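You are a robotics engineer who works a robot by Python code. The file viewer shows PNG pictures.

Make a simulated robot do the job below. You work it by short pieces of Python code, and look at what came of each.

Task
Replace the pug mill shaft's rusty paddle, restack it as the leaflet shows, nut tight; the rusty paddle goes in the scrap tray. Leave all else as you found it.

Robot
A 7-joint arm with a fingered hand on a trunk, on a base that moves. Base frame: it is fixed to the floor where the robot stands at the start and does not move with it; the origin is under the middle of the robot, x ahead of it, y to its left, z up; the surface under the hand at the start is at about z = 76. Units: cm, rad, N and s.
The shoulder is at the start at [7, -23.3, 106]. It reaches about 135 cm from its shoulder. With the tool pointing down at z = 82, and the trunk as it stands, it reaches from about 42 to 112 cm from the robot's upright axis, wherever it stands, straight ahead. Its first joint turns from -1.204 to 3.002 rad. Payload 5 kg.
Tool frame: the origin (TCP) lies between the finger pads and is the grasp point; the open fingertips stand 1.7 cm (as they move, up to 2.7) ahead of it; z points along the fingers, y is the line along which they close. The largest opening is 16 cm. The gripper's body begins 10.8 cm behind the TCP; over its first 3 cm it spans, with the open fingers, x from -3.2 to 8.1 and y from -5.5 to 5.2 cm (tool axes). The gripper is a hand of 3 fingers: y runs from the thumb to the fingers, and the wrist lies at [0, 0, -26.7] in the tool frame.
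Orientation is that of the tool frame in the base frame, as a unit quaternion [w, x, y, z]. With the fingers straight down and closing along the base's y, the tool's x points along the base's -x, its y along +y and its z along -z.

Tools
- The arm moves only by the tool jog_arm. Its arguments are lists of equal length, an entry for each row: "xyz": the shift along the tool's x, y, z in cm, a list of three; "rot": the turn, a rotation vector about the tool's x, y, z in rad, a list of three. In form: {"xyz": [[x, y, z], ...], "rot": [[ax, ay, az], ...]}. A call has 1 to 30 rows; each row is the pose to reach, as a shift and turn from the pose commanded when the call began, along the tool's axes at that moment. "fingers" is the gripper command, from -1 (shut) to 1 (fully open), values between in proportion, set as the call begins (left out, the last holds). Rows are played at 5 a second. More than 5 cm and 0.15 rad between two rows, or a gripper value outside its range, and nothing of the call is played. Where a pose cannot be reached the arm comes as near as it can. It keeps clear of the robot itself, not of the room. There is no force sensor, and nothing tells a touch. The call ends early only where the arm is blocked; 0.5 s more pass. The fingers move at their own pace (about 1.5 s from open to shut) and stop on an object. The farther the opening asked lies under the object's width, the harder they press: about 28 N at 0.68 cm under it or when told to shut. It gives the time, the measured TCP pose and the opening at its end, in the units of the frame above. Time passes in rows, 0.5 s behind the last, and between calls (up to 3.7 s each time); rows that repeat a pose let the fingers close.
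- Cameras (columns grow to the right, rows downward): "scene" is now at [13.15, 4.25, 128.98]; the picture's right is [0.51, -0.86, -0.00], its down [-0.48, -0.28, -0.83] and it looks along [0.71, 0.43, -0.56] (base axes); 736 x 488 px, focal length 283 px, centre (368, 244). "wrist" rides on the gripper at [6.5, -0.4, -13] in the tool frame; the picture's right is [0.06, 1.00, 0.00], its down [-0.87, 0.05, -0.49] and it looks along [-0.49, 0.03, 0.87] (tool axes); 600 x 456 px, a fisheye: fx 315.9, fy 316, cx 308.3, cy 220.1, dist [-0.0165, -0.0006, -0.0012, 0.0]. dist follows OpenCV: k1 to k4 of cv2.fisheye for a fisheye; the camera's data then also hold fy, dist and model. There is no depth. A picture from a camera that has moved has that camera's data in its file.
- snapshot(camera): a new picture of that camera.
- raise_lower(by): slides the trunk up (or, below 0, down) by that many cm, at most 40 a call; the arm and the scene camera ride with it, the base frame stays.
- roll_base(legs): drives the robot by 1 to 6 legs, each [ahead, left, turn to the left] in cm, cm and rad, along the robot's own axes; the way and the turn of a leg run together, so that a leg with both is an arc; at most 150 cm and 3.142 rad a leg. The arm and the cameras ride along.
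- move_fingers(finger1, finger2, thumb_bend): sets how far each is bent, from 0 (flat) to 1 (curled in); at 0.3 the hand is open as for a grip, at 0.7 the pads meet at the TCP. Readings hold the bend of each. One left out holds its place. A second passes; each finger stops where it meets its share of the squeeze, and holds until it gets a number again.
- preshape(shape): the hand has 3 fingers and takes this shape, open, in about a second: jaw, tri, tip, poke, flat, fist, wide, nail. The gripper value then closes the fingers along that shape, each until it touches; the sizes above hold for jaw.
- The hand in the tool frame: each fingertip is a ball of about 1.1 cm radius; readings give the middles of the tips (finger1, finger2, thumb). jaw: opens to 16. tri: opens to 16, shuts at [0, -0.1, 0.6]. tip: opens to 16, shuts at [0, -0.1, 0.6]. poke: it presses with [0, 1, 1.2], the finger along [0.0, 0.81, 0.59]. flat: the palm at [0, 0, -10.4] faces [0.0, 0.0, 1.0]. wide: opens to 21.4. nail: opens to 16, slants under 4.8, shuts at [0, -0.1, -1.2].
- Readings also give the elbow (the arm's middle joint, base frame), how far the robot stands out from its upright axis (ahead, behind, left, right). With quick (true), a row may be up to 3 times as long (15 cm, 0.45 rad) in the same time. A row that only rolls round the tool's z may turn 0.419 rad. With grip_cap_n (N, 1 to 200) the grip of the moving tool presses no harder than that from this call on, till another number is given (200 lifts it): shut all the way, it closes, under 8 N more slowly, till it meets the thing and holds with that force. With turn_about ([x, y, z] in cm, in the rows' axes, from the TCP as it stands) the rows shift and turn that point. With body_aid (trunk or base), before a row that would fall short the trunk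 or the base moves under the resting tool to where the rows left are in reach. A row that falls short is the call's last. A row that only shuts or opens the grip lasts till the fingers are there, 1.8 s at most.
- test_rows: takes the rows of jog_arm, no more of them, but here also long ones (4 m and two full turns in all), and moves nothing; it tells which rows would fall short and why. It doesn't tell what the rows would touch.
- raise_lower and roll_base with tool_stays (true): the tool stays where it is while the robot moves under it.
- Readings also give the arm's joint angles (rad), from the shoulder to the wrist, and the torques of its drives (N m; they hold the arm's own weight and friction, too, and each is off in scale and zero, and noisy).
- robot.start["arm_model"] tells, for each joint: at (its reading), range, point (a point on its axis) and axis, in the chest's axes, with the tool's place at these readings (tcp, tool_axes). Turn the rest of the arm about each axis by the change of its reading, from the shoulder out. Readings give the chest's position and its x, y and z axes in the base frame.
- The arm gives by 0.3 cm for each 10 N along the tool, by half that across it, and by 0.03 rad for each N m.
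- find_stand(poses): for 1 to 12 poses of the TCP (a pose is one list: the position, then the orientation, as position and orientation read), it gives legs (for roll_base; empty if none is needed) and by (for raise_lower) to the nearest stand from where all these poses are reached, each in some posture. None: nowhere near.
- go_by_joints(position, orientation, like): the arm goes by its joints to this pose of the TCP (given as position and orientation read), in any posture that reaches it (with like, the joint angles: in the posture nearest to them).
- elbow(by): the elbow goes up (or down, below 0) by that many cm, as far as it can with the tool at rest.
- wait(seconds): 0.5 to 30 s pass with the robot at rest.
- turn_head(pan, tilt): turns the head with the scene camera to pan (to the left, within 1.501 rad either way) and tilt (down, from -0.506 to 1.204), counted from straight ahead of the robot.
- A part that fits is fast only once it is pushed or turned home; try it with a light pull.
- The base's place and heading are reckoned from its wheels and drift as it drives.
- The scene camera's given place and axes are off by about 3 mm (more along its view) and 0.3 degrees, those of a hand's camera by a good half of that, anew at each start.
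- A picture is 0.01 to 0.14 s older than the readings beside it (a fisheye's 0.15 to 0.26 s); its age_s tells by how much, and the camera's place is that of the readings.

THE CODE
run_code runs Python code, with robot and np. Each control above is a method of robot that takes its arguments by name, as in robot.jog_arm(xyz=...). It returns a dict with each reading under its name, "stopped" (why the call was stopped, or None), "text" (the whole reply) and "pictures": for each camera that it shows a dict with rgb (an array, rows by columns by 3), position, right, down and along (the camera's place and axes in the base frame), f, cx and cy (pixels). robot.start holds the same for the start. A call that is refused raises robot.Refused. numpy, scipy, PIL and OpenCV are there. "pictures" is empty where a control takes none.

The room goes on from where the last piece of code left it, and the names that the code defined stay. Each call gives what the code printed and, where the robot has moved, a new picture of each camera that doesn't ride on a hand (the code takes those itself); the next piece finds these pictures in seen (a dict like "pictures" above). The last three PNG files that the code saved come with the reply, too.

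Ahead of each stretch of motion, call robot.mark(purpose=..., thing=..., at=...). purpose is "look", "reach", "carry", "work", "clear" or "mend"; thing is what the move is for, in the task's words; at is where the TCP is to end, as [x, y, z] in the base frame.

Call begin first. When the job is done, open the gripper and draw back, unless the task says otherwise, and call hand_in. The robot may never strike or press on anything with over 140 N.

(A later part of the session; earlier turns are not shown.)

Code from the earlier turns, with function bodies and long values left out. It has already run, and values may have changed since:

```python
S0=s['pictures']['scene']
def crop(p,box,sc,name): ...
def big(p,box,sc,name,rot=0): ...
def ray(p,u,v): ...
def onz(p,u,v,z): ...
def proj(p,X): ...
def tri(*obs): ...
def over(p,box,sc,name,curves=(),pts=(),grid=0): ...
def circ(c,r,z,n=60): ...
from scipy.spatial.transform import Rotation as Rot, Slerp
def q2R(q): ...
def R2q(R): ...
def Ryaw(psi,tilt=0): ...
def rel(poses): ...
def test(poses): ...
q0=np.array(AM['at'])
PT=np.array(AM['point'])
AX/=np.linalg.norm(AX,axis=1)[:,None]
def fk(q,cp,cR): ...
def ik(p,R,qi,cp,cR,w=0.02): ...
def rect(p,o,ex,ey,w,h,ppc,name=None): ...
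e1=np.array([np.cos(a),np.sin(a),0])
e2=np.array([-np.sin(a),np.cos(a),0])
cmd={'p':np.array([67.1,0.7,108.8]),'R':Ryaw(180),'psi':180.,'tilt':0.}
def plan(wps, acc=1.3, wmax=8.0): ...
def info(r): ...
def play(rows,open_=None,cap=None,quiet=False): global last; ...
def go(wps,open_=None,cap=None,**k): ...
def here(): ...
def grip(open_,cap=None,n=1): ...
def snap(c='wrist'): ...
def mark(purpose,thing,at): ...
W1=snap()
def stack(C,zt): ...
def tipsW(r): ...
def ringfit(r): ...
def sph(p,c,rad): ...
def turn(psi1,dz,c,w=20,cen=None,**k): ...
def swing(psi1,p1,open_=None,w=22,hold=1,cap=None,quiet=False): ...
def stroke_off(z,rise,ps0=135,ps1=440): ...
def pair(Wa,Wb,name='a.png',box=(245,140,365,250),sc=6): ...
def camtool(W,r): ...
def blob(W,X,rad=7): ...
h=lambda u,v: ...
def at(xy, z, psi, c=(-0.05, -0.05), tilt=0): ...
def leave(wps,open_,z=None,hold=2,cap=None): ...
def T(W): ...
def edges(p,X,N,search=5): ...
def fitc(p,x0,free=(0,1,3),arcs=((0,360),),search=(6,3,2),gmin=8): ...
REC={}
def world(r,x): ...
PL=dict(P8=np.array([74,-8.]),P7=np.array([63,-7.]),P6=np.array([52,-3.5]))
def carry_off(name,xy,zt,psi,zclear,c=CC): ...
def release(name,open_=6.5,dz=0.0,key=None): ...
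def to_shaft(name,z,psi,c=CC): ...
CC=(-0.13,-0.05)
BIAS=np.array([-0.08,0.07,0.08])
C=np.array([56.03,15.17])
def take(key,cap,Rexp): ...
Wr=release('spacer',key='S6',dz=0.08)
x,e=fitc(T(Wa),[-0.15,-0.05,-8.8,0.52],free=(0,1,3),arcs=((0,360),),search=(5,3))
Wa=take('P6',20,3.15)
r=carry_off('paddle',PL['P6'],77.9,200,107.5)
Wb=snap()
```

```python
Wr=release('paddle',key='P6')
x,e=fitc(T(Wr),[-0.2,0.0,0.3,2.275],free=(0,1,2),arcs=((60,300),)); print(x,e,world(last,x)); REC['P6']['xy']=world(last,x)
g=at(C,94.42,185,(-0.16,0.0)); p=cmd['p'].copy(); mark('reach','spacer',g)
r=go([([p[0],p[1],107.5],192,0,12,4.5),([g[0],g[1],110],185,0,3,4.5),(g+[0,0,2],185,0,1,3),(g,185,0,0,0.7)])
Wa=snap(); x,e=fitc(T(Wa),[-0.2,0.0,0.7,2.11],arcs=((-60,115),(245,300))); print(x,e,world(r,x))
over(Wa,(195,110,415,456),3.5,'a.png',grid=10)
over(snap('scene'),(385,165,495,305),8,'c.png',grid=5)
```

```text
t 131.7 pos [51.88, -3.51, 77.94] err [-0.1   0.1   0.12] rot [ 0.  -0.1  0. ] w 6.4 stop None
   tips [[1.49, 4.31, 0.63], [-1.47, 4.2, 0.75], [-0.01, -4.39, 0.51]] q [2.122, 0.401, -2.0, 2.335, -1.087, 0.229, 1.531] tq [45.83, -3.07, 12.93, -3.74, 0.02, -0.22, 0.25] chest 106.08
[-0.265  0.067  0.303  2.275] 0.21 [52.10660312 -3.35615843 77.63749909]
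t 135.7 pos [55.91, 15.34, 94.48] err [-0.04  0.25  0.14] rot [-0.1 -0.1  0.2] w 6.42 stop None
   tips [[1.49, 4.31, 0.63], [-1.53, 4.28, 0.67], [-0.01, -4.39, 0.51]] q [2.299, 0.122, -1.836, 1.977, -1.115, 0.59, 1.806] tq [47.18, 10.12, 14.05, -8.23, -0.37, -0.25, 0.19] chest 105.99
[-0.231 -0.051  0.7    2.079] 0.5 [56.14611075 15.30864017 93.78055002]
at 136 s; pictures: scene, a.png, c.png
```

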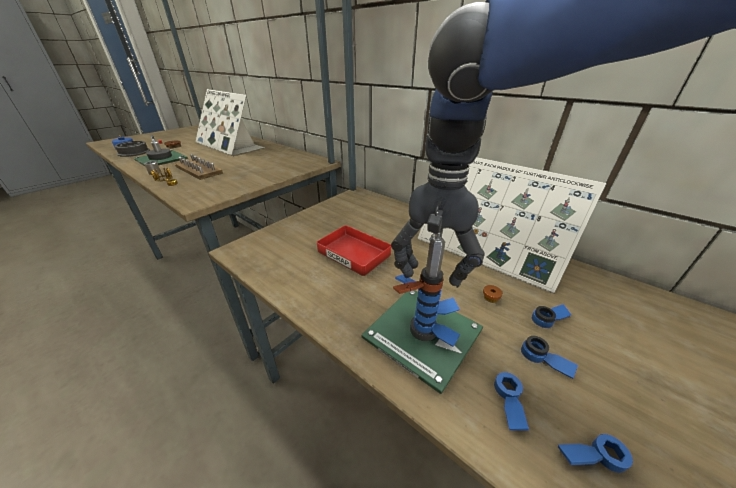

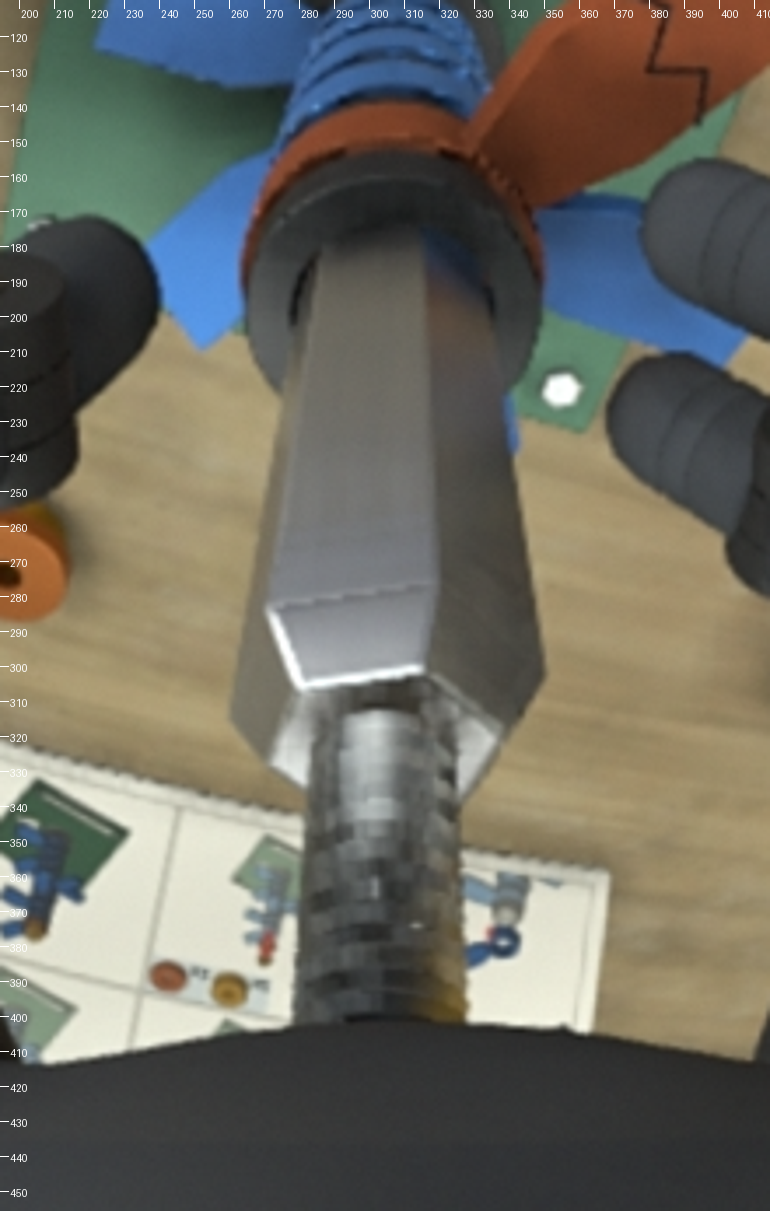

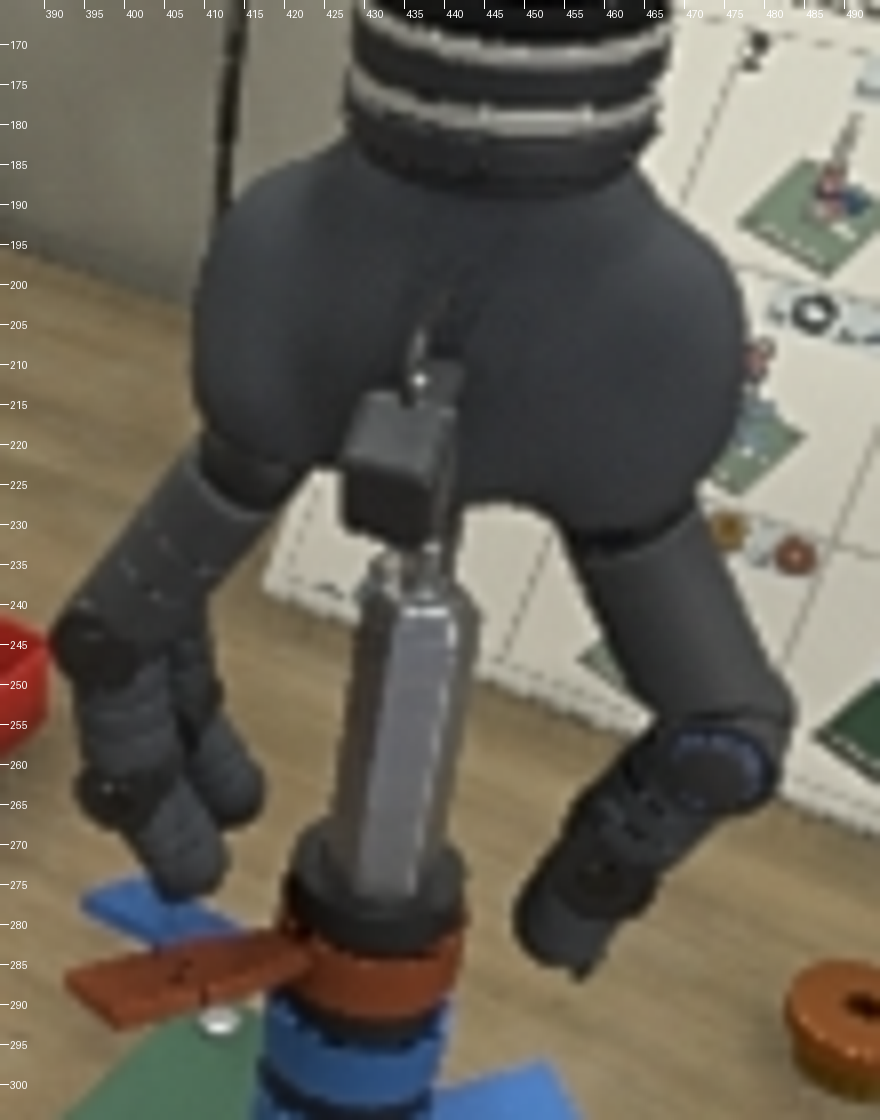

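```python
Wb=take('S5',14,2.9); pair(Wa,Wb,box=(215,110,395,290),sc=4)
```

```text
t 137.4 pos [55.88, 15.34, 94.53] err [-0.07  0.25  0.19] rot [-0.1 -0.2  0.2] w 3.3 stop None
   tips [[1.55, 2.38, 0.75], [-1.46, 2.66, 0.59], [-0.02, -3.11, 0.54]] q [2.299, 0.122, -1.836, 1.977, -1.115, 0.59, 1.806] tq [44.75, 10.4, 13.79, -8.54, -0.12, -0.32, 0.06] chest 105.99
   ring in tool [-0.2  -0.09] R 3.03 world [56.09 15.27 93.9 ]
at 137 s; pictures: scene, a.png
```

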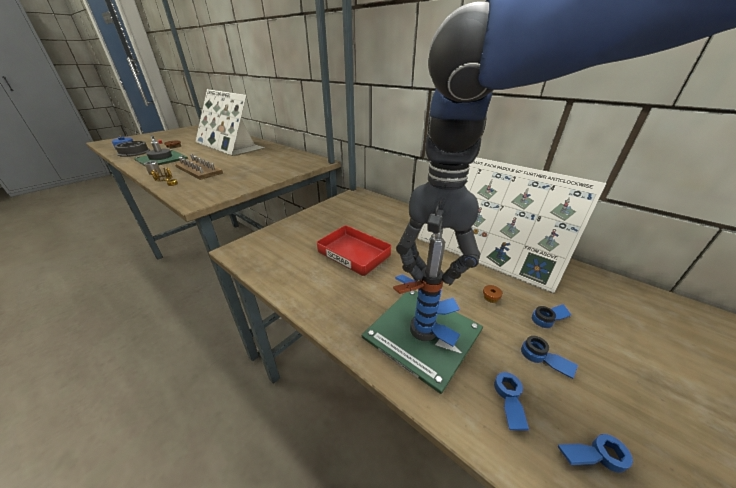

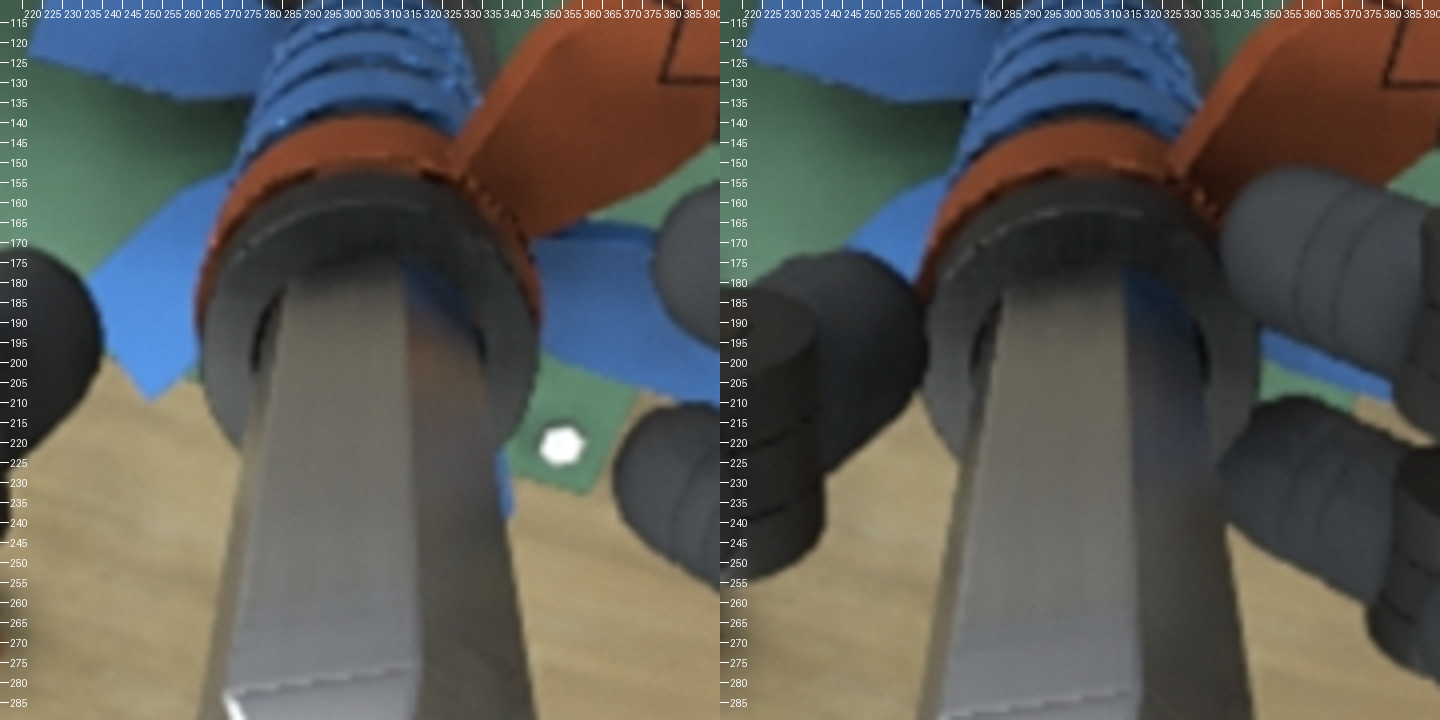

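```python
g=at([52.1,-3.38],79.66,185,(-0.2,-0.05)); mark('carry','spacer',g)
p=cmd['p'].copy()
r=go([([p[0],p[1],105.0],185,0,0,2.0)])
Wc=snap(); pair(Wb,Wc,box=(215,110,395,290),sc=4)
x,e=fitc(T(Wc),[-0.2,-0.05,0.7,2.11],free=(0,1,2),arcs=((130,230),(-50,50))); print(x,e)
```

```text
t 139.2 pos [55.89, 15.32, 105.12] err [-0.06  0.23  0.12] rot [ 0.  -0.2  0.2] w 3.19 stop None
   tips [[1.46, 2.37, 0.58], [-1.47, 2.62, 0.6], [0.0, -2.89, 0.46]] q [2.423, 0.14, -1.794, 1.885, -1.187, 0.763, 1.71] tq [39.46, 10.85, 12.63, -9.45, -0.28, -0.11, 0.03] chest 106.02
[ 0.343  0.015 -0.248  2.11 ] 0.33
at 139 s; pictures: scene, a.png
```

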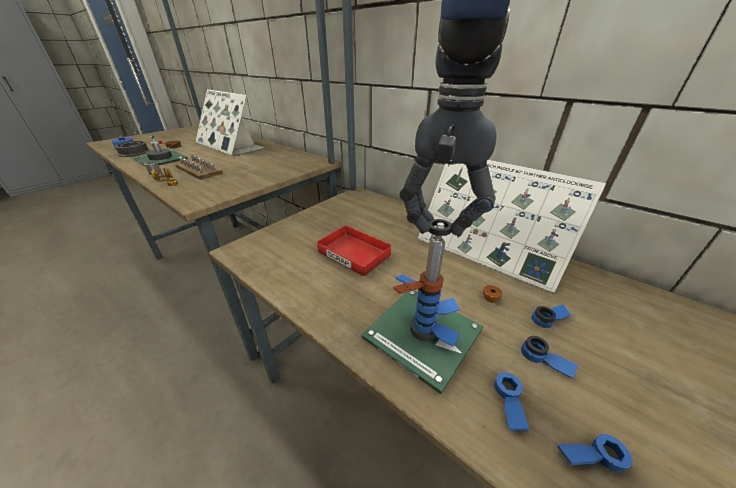

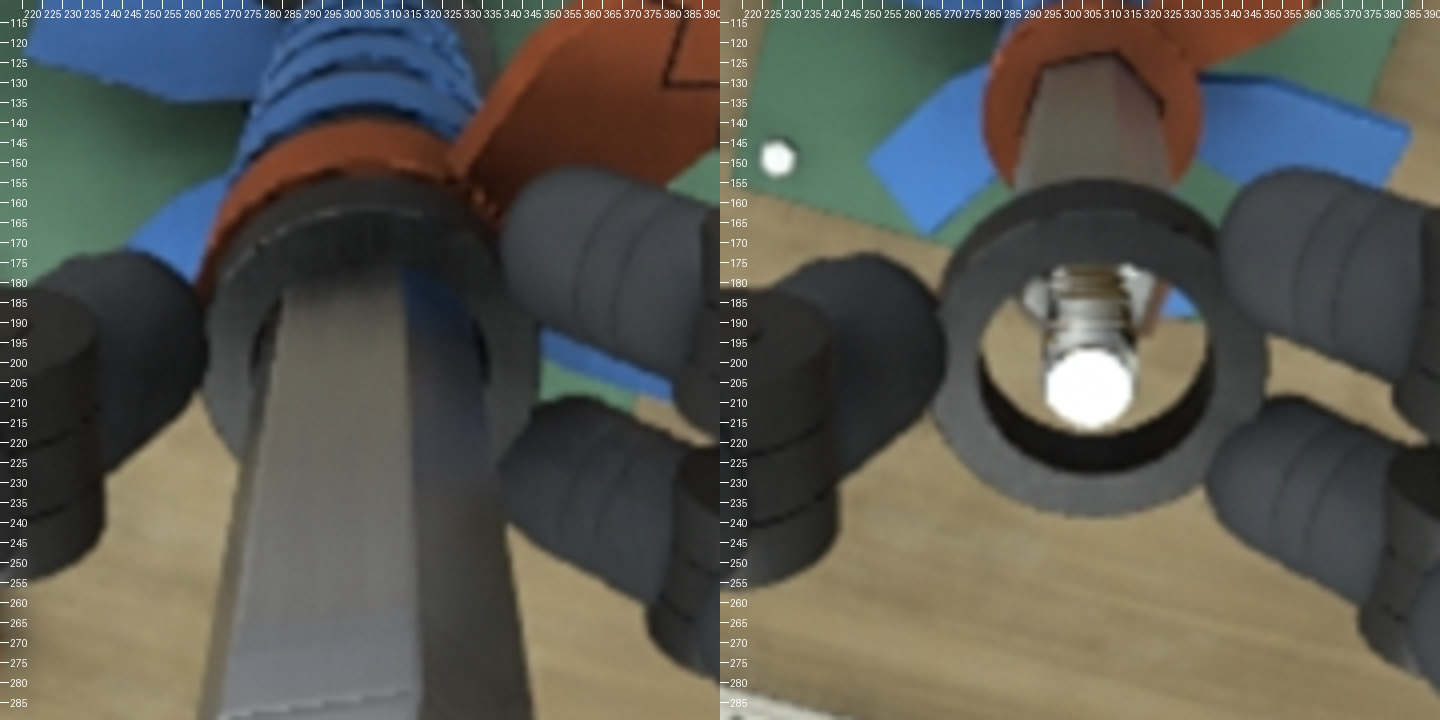

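```python
r=carry_off('spacer',[52.1,-3.38],79.64,185,107.3,c=(-0.2,-0.05))
Wb=snap(); over(Wb,(215,110,395,290),4,'a.png',grid=10)
over(S0,(305,215,400,285),11,'b.png',grid=5)
over(W1,(445,0,585,140),7,'c.png',grid=5)
```

```text
t 142.6 pos [51.85, -3.3, 79.55] err [-0.13  0.12 -0.01] rot [-0.2 -0.1  0.2] w 3.15 stop None
   tips [[1.46, 2.37, 0.58], [-1.55, 2.62, 0.6], [0.0, -2.89, 0.46]] q [2.162, 0.398, -1.998, 2.335, -1.077, 0.267, 1.794] tq [46.21, -1.49, 12.45, -3.85, -0.12, -0.43, 0.29] chest 105.96
at 143 s; pictures: scene, a.png, b.png, c.png
```

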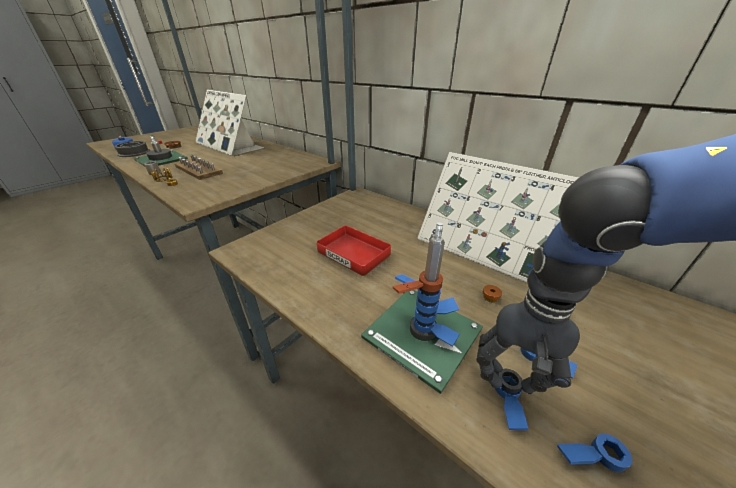

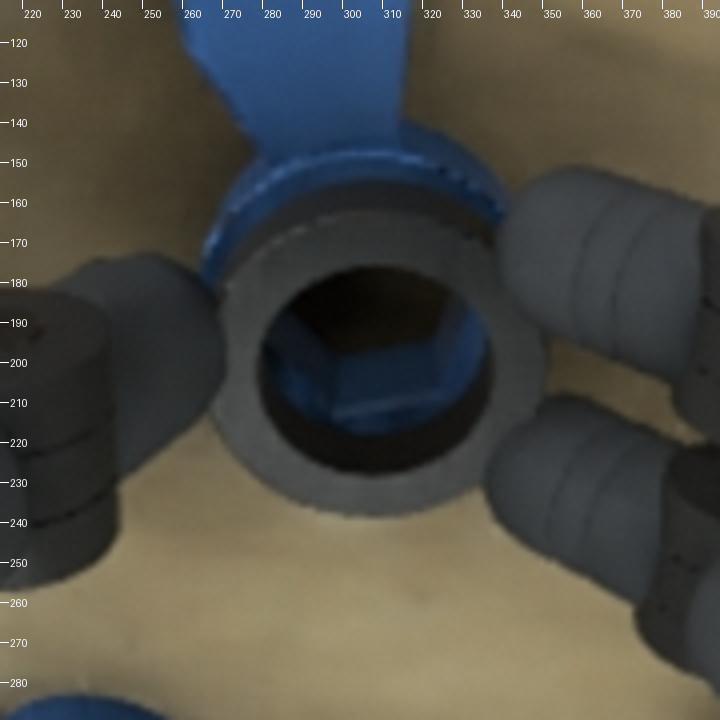

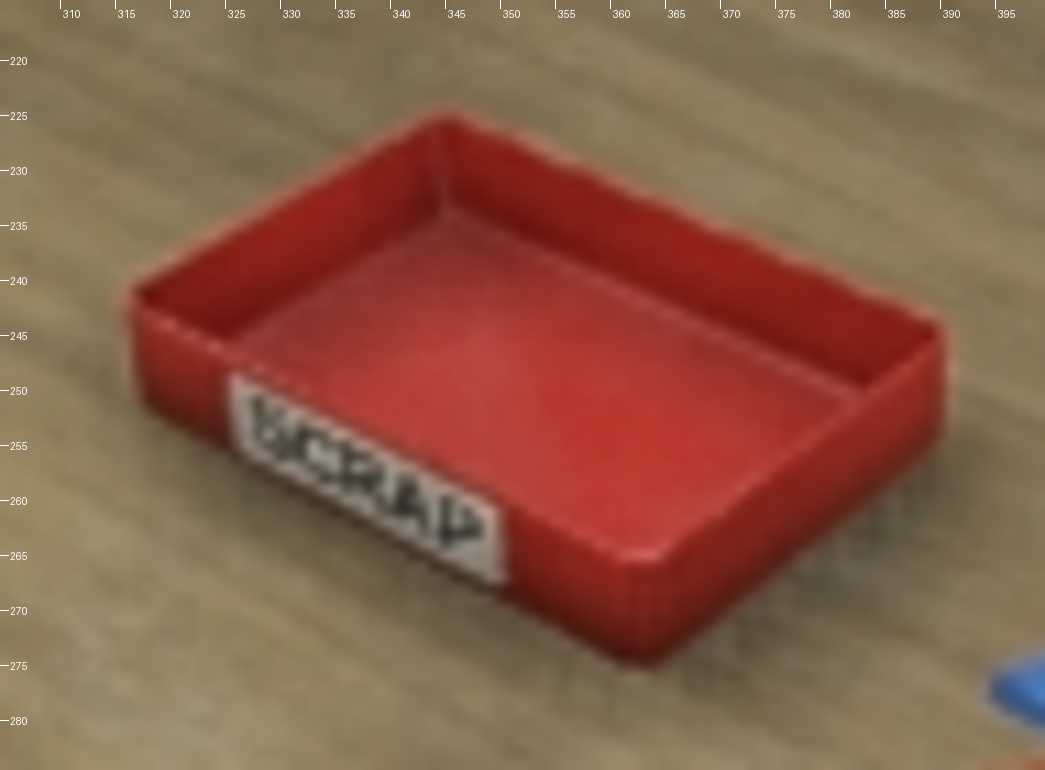

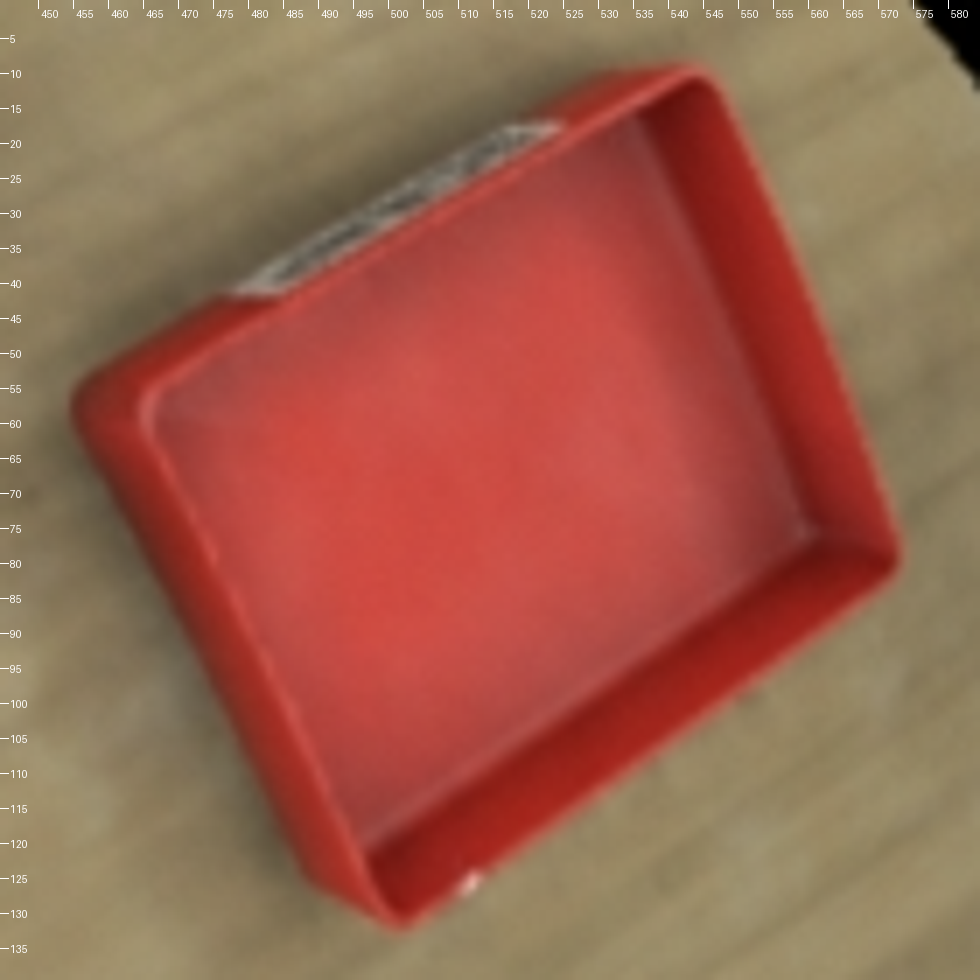

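```python
TR=[tri((S0,*a_),(W1,*b_)) for a_,b_ in (((316,241.5),(545,9)),((345,224.5),(573,79)),((390.3,244.5),(501.5,132)),((362.7,265),(465,58)))]
for t in TR: print(t)
print('floor',tri((S0,345,234),(W1,559.5,75.5)))
print(Ryaw(140,22)[:,2],Ryaw(140,-22)[:,2])
for psi in (140,320):
  for tl in (22,-22):
    R_=Ryaw(psi,tl)
    if (-R_[:,2])@Ryaw(psi)[:,0]<0: continue
    print(psi,tl,test([([52,-3,105],Ryaw((185+psi)/2,tl/2)),([56,15.2,108],R_),([56,15.2,92.3],R_),([56,15.2,109],R_)])['text'])
for psi,tl in ((170,0),(170,-8),(200,-8),(215,-22),(230,-10),(260,-8),(260,-22),(170,-22)):
    print(psi,tl,test([([56,15.2,109],Ryaw(140,-22)),([73,44,100],Ryaw(psi,tl)),([74,46,78.5],Ryaw(psi,tl))])['text'].split('\n')[0])
```

```text
(array([68.8375738 , 56.92831349, 79.66343953]), [0.09, 0.09])
(array([81.70977808, 54.62482578, 80.13614917]), [0.13, 0.13])
(array([79.29006472, 35.76420783, 79.72992733]), [0.19, 0.19])
(array([65.9886633 , 37.61788719, 79.85887122]), [0.19, 0.19])
floor (array([81.71252436, 54.7831467 , 76.19800794]), [0.2, 0.2])
[-0.2869653   0.24079248 -0.92718385] [ 0.2869653  -0.24079248 -0.92718385]
140 -22 every row is in reach
fingertips at the last pose, as now bent (base frame): [[56.6, 17.9, 108.0], [58.8, 16.2, 109.1], [54.2, 13.0, 108.6]]
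320 -22 every row is in reach
fingertips at the last pose, as now bent (base frame): [[55.3, 12.7, 108.0], [53.1, 14.5, 109.1], [57.6, 17.7, 108.6]]
170 0 would fall short: row 2, 3 (row 2: the arm would meet the robot's body; short by 13.6 cm and 0.262 rad; no clear posture reaches the last pose from here; it does with the base 7.1 cm ahead and 7.1 to the left; it does with the tool turned by [0.209, 0.157, 0.0] rad about the base axes; with body_aid the robot looks for a place from which the rows are in reach)
170 -8 would fall short: row 2, 3 (row 2: the arm would meet the robot's body; short by 13.6 cm and 0.227 rad; no clear posture reaches the last pose from here; it does with the base 7.1 cm ahead and 7.1 to the left; it does with the tool turned by [0.209, 0.157, 0.017] rad about the base axes; with body_aid the robot looks for a place from which the rows are in reach)
200 -8 would fall short: row 2, 3 (row 2: the arm would meet the robot's body; short by 8.5 cm and 0.262 rad; no clear posture reaches the last pose from here; it does with the base 10.0 cm ahead and 0.0 to the left; it does with the tool turned by [0.244, 0.087, 0.035] rad about the base axes; with body_aid the robot looks for a place from which the rows are in reach)
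215 -22 every row is in reach
230 -10 would fall short: row 2 (row 2: the arm would meet the robot's body; short by 6.3 cm and 0.279 rad; another posture of the arm reaches the last pose; with body_aid the robot looks for a place from which the rows are in reach)
260 -8 would fall short: row 2 (row 2: the arm would meet the robot's body; short by 6.1 cm and 0.367 rad; another posture of the arm reaches the last pose; with body_aid the robot looks for a place from which the rows are in reach)
260 -22 every row is in reach
170 -22 would fall short: row 2, 3 (row 2: the arm would meet the robot's body; short by 14.7 cm and 0.227 rad; no clear posture reaches the last pose from here; it does with the base 7.1 cm ahead and 7.1 to the left; it does with the tool turned by [0.209, 0.157, 0.07] rad about the base axes; with body_aid the robot looks for a place from which the rows are in reach)
at 143 s; pictures: scene
```

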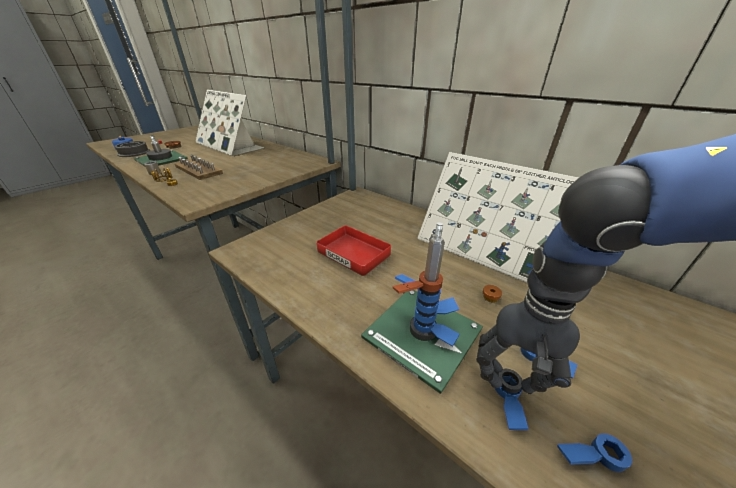

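```python
Wr=release('spacer',key='S5',dz=-0.03)
x,e=fitc(T(Wr),[-0.2,0.0,0.7,2.11],arcs=((60,300),)); print(x,e,world(last,x)); REC['S5']['xy']=world(last,x)
def at3(X,psi,tilt,c): return np.array(X,float)-Ryaw(psi,tilt)@np.array(c,float)-BIAS
C=np.array([56.04,15.2]); BIAS=np.array([-0.07,0.11,0.09])
g5=at3([*C,91.87],140,-22,[-0.1,-0.05,0.58]); p=cmd['p'].copy(); mark('reach','rusty paddle',g5); print(g5)
r=go([([p[0],p[1],83],185,0,1.5,3),([p[0],p[1],108],160,-12,12,4.5),([g5[0],g5[1],110.5],140,-22,3,4.5),(g5+[0,0,3],140,-22,0,3)])
Wa=snap(); S_=snap('scene')
over(Wa,(165,10,445,456),2.5,'a.png',grid=20,curves=[circ(C,2.28,92.55)])
over(S_,(365,165,495,305),8,'c.png',grid=5)
```

```text
t 144.0 pos [52.0, -3.38, 79.71] err [0.02 0.04 0.18] rot [-0.1 -0.2  0.2] w 6.43 stop None
   tips [[1.42, 4.36, 0.56], [-1.57, 4.3, 0.72], [-0.02, -4.42, 0.48]] q [2.161, 0.4, -1.998, 2.334, -1.077, 0.267, 1.792] tq [45.98, -2.96, 14.32, -4.93, -0.15, 0.0, 0.04] chest 105.96
[-0.072  0.007  0.7    2.112] 0.23 [52.07393862 -3.36782732 79.01027298]
[55.9046731  15.32756009 92.28030598]
t 148.0 pos [55.98, 15.37, 95.27] err [ 0.08  0.04 -0.01] rot [-0.2  0.1  0. ] w 6.48 stop None
   tips [[1.42, 4.36, 0.56], [-1.57, 4.3, 0.72], [-0.02, -4.42, 0.48]] q [2.505, -0.105, -1.922, 2.002, -1.171, 0.524, 2.679] tq [39.25, 22.55, 8.75, -8.6, -1.16, -0.48, 0.13] chest 105.84
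at 148 s; pictures: scene, a.png, c.png
```

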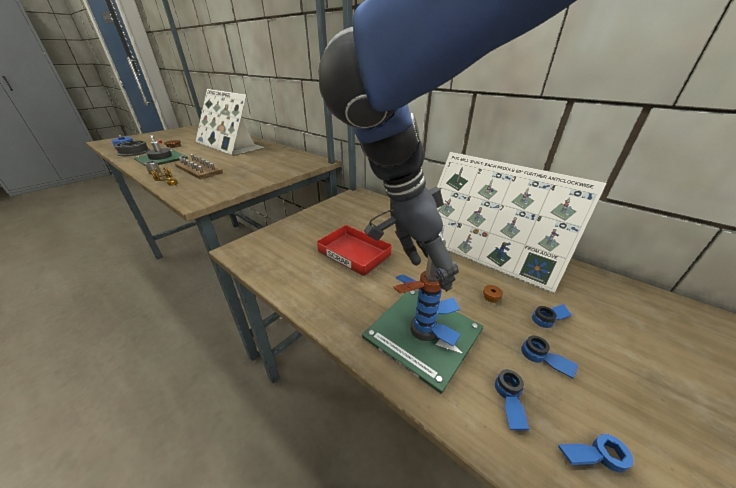

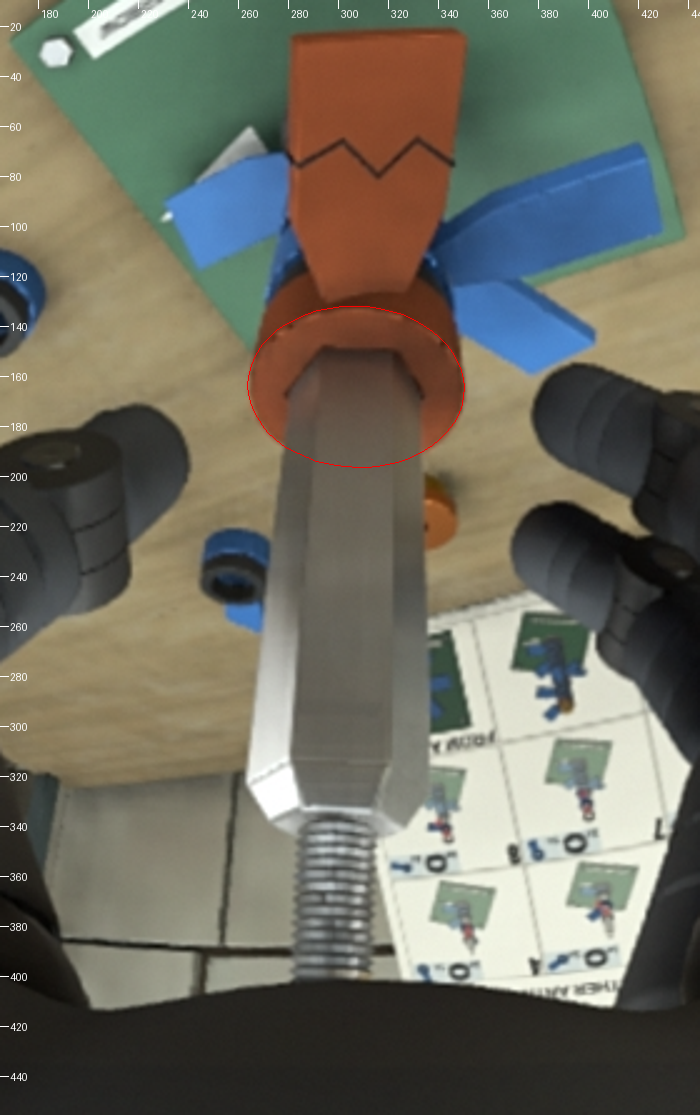

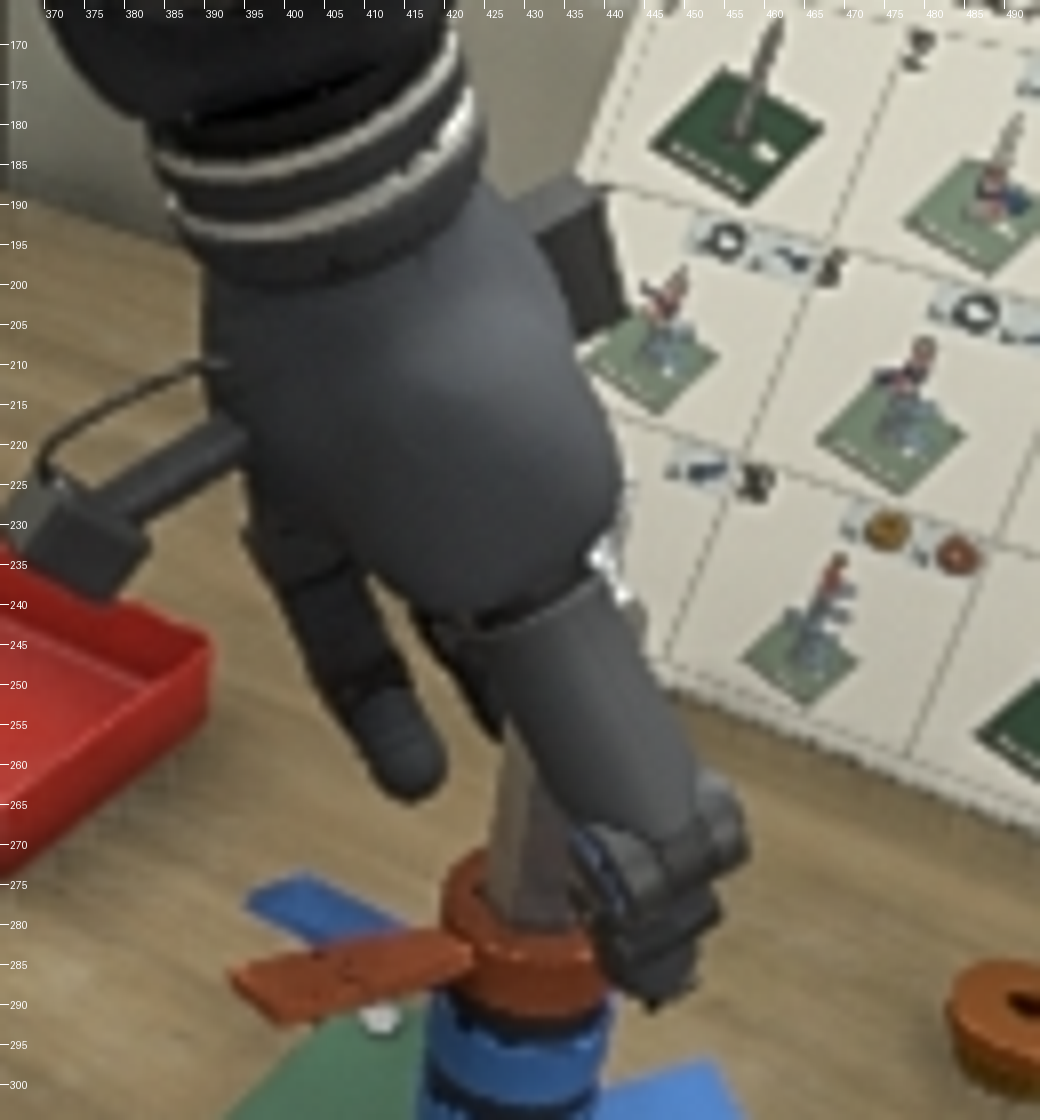

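```python
r=go([(g5,140,-22,0,1.0)])
assert abs(r['position'][2]-cmd['p'][2])<0.35
Wa=snap()
r=grip(0,cap=20); print(tipsW(r).round(2))
Wb=snap(); pair(Wa,Wb,box=(215,10,395,290),sc=4)
over(snap('scene'),(365,175,495,315),7,'c.png',grid=5)
```

```text
t 149.3 pos [55.95, 15.39, 92.35] err [0.05 0.06 0.07] rot [-0.2  0.1  0.1] w 6.48 stop None
   tips [[1.42, 4.36, 0.56], [-1.57, 4.3, 0.72], [-0.02, -4.42, 0.48]] q [2.464, -0.119, -1.932, 2.019, -1.164, 0.476, 2.71] tq [38.53, 20.28, 8.9, -7.91, -1.35, -0.32, 0.25] chest 105.84
t 150.9 pos [55.81, 15.25, 92.43] err [-0.09 -0.08  0.15] rot [-0.2  0.1  0.1] w 3.8 stop None
   tips [[1.5, 2.87, 0.59], [-1.5, 2.78, 0.6], [0.05, -3.07, 0.46]] q [2.464, -0.119, -1.932, 2.021, -1.164, 0.475, 2.71] tq [38.8, 21.63, 10.04, -9.7, -1.0, -1.03, 0.37] chest 105.84
[[56.75 18.2  91.31]
 [58.83 16.34 92.43]
 [53.93 12.81 92.  ]]
at 151 s; pictures: scene, a.png, c.png
```

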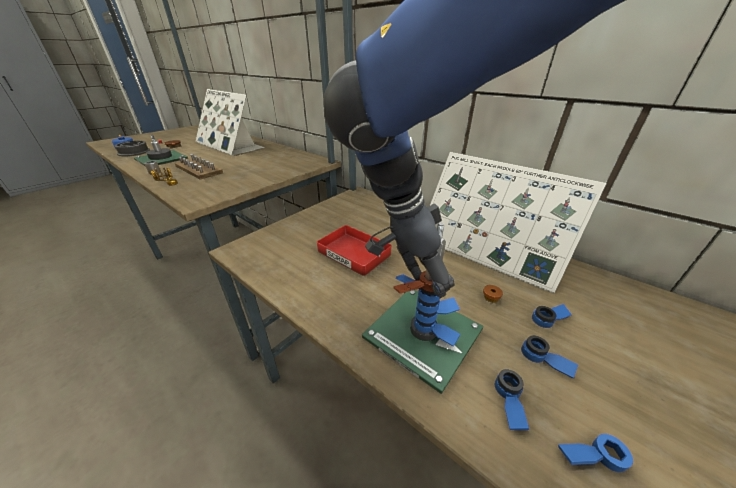

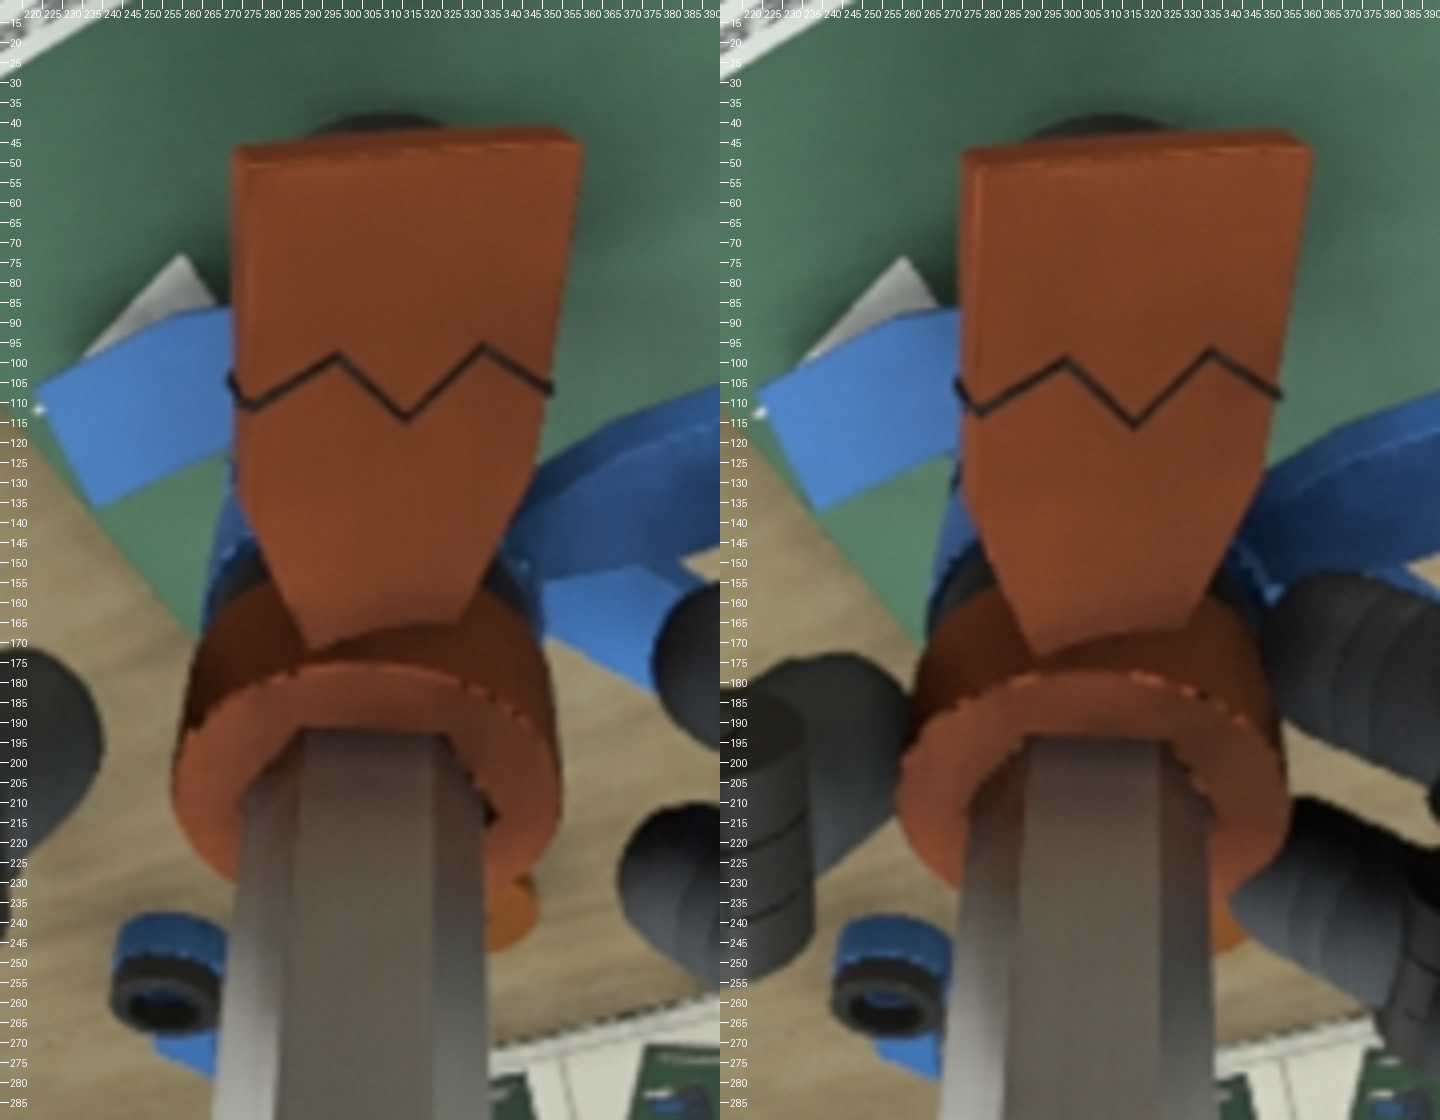

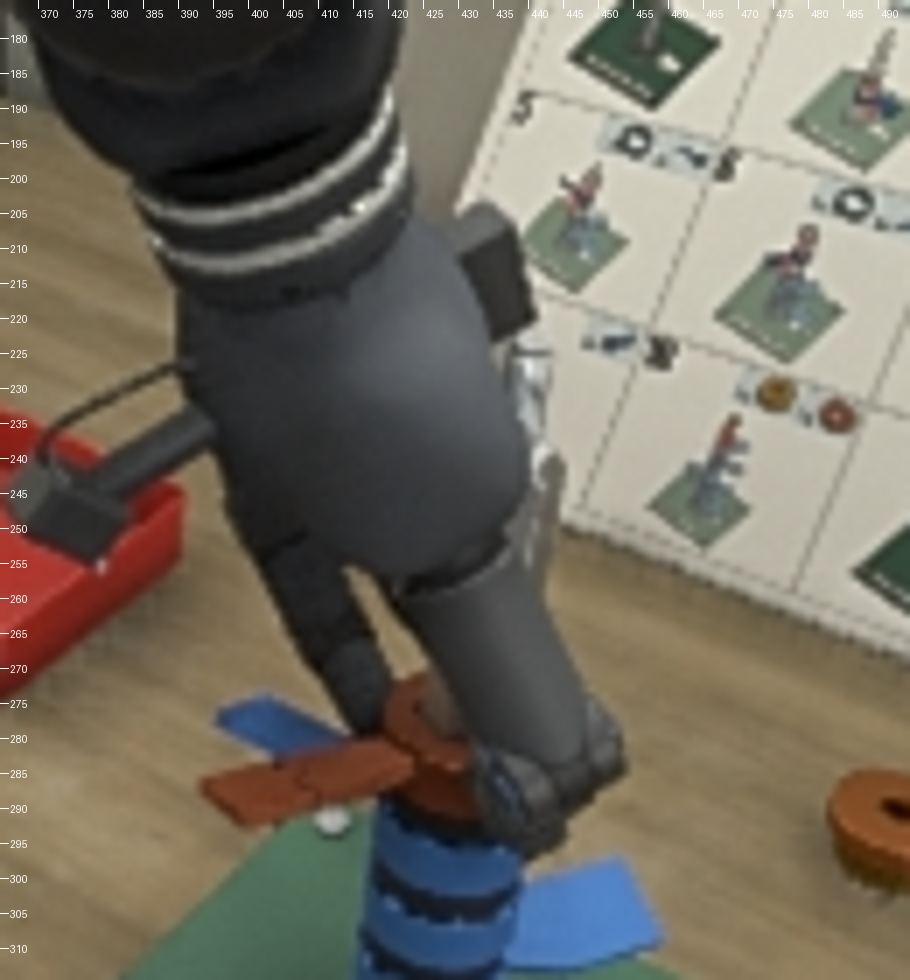

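```python
TC=np.mean([t[0] for t in TR],0); hubT=TC[:2]+2.9*e2[:2]; print(TC,hubT)
gT=at3([*hubT,77.75],260.4,-22,[-0.1,-0.05,0.58]); p=cmd['p'].copy()
wps=[([p[0],p[1],110.3],140,-22,2.2,2.0),([62,27,110],205,-22,6,4.5),([gT[0]-1,gT[1]-2,102],255,-22,8,4.5),(gT+[0,0,8],260.4,-22,0,4)]
rows=plan(wps); print(len(rows))
t=test([(a[:3],Ryaw(a[3],a[4])) for a in list(rows[::2])]+[(gT,Ryaw(260.4,-22))]); print(t['text'])
```

```text
[73.95651997 46.23380857 79.84709681] [74.44014934 49.09319708]
29
every row is in reach
fingertips at the last pose, as now bent (base frame): [[71.4, 48.1, 77.1], [71.8, 50.8, 78.2], [77.4, 48.5, 77.8]]
at 151 s; pictures: scene
```

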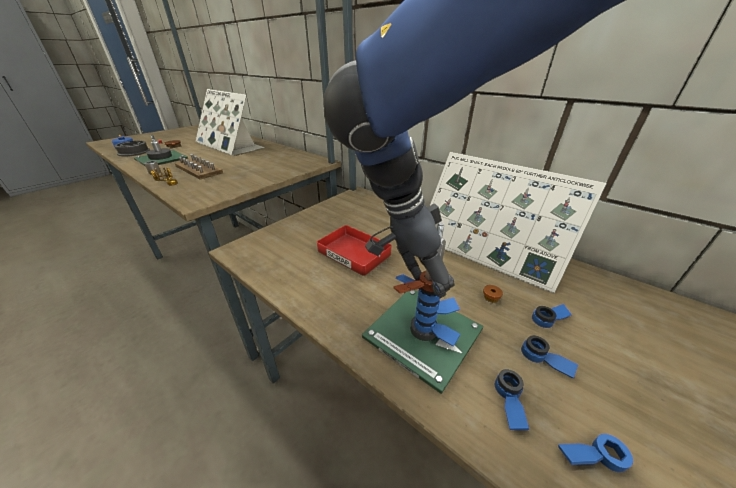

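```python
mark('carry','rusty paddle',gT)
r=play(rows); print(r['elbow'])
Wa=snap(); big(Wa,(0,0,600,456),2,'a.png')
def armpts(q,cp,cR):
    R=np.eye(3); t=np.zeros(3); out=[]
    for i in range(7):
        out.append(cp+cR@(R@PT[i]+t)); Ri=Rot.from_rotvec(AX[i]*(q[i]-q0[i])).as_matrix(); t=R@(PT[i]-Ri@PT[i])+t; R=R@Ri
    return np.array(out)
def clear_to_shaft(P):
    S=np.array([[56,15.2,z] for z in np.linspace(90,104.7,16)]); best=[]
    for a_,b_ in ((1,3),(3,5)):
        L=P[a_]+np.linspace(0,1,50)[:,None]*(P[b_]-P[a_]); best.append(np.linalg.norm(L[:,None]-S[None],axis=2).min().round(1))
    return best
cp=np.array(r['chest position']); cR=np.array(r['chest axes']).T; q=np.array(r['joint angles'])
print(clear_to_shaft(armpts(q,cp,cR))); q2,e=ik(gT,Ryaw(260.4,-22),q,cp,cR); print(q2.round(2),e,clear_to_shaft(armpts(q2,cp,cR)))
```

```text
t 157.8 pos [74.28, 48.77, 86.09] err [-0.13  0.08 -0.07] rot [-0.2  0.1 -0.1] w 3.77 stop None
   tips [[1.5, 2.87, 0.59], [-1.5, 2.78, 0.6], [-0.02, -3.06, 0.37]] q [2.115, -0.309, -2.073, 1.269, -0.62, 0.55, 0.482] tq [55.81, 23.1, 13.47, -10.73, 1.03, -0.29, 0.23] chest 106.0
[52.54, -3.19, 131.55]
[np.float64(32.3), np.float64(18.2)]
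[ 2.02 -0.32 -2.13  1.28 -0.58  0.46  0.47] 1.538734208306891e-06 [np.float64(28.2), np.float64(13.3)]
at 158 s; pictures: scene, a.png
```

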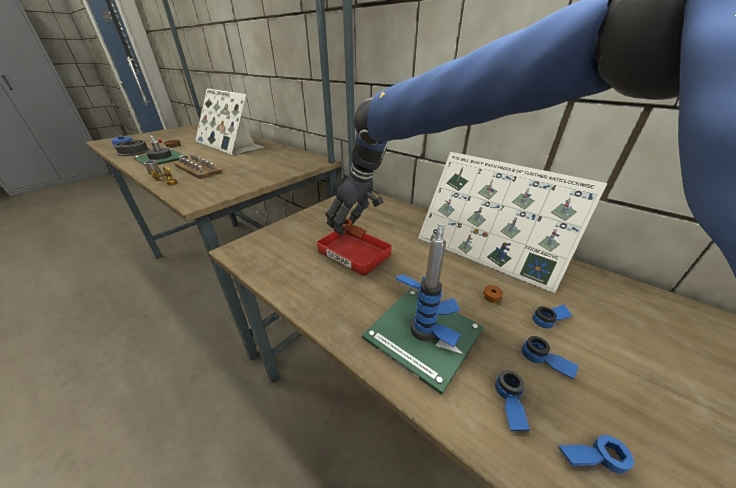

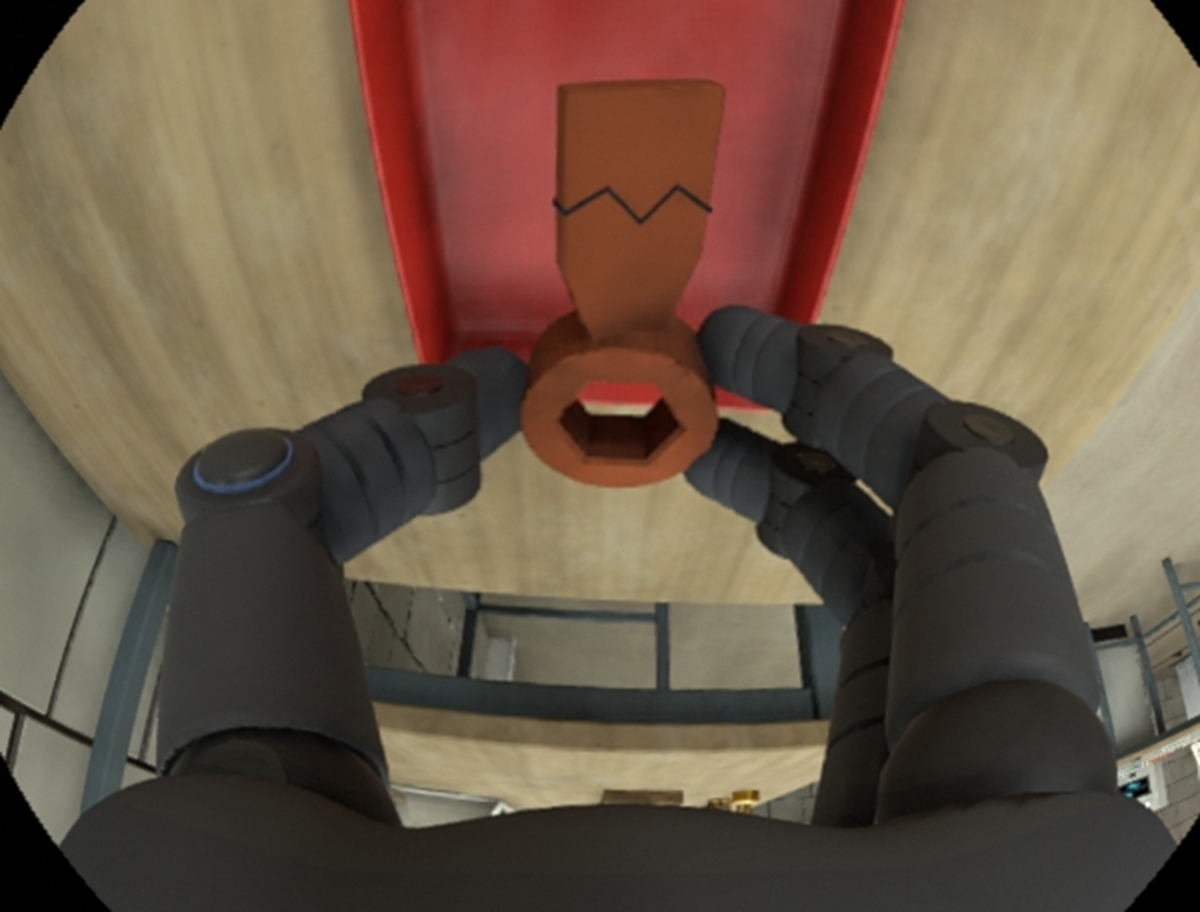

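```python
for u,v in ((358,20),(378,150),(416,355),(897,20),(868,150),(822,310),(745,407),(620,400)):
    X=onz(Wa,*h(u,v),79.8)-np.array(r['position']); print((u,v),round(X@e1,2),round(X@e2,2))
for u,v in ((420,100),(450,320),(822,100),(775,300)):
    X=onz(Wa,*h(u,v),76.2)-np.array(r['position']); print('floor',round(X@e1,2),round(X@e2,2))
```

```text
(358, 20) 7.17 -7.41
(378, 150) 7.1 -3.38
(416, 355) 7.17 4.85
(897, 20) -6.57 -8.35
(868, 150) -6.73 -4.34
(822, 310) -6.88 1.67
(745, 407) -5.22 6.72
(620, 400) -0.41 6.75
floor 6.85 -3.57
floor 6.82 6.22
floor -6.24 -4.44
floor -6.39 4.19
at 158 s; pictures: none, as the robot has not moved
```

```python
gT=at3([*(hubT+0.2*e1[:2]),77.95],260.4,-13,[-0.1,-0.05,0.58])
q2,e=ik(gT,Ryaw(260.4,-13),q,cp,cR); cl=clear_to_shaft(armpts(q2,cp,cR)); print(q2.round(2),e,cl)
rows=plan([(gT+[0,0,1.5],260.4,-13,0.7,2.5),(gT,260.4,-13,0,0.8)])
t=test([(a[:3],Ryaw(a[3],a[4])) for a in rows]); print(t['text'])
if cl[1]>11.5 and 'every row' in t['text']:
    r=play(rows); print(r['elbow'],clear_to_shaft(armpts(np.array(r['joint angles']),cp,cR)))
    Wa=snap(); big(Wa,(0,0,600,456),2,'a.png')
```

```text
[ 1.97 -0.4  -2.04  1.1  -0.89  0.56  0.28] 5.1501676463623426e-05 [np.float64(23.2), np.float64(13.2)]
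every row is in reach
fingertips at the last pose, as now bent (base frame): [[71.6, 48.0, 77.6], [72.0, 50.9, 78.2], [77.6, 48.4, 78.1]]
t 159.4 pos [74.44, 48.88, 78.6] err [-0.18  0.15  0.2 ] rot [-0.3  0.1  0.1] w 3.78 stop None
   tips [[1.51, 2.79, 0.5], [-1.5, 2.78, 0.6], [-0.02, -3.06, 0.37]] q [1.962, -0.407, -2.019, 1.084, -0.923, 0.548, 0.262] tq [54.14, 19.11, 10.9, -9.03, 0.34, -0.55, 0.16] chest 105.83
[54.03, 2.01, 123.59] [np.float64(22.9), np.float64(13.3)]
at 159 s; pictures: scene, a.png
```

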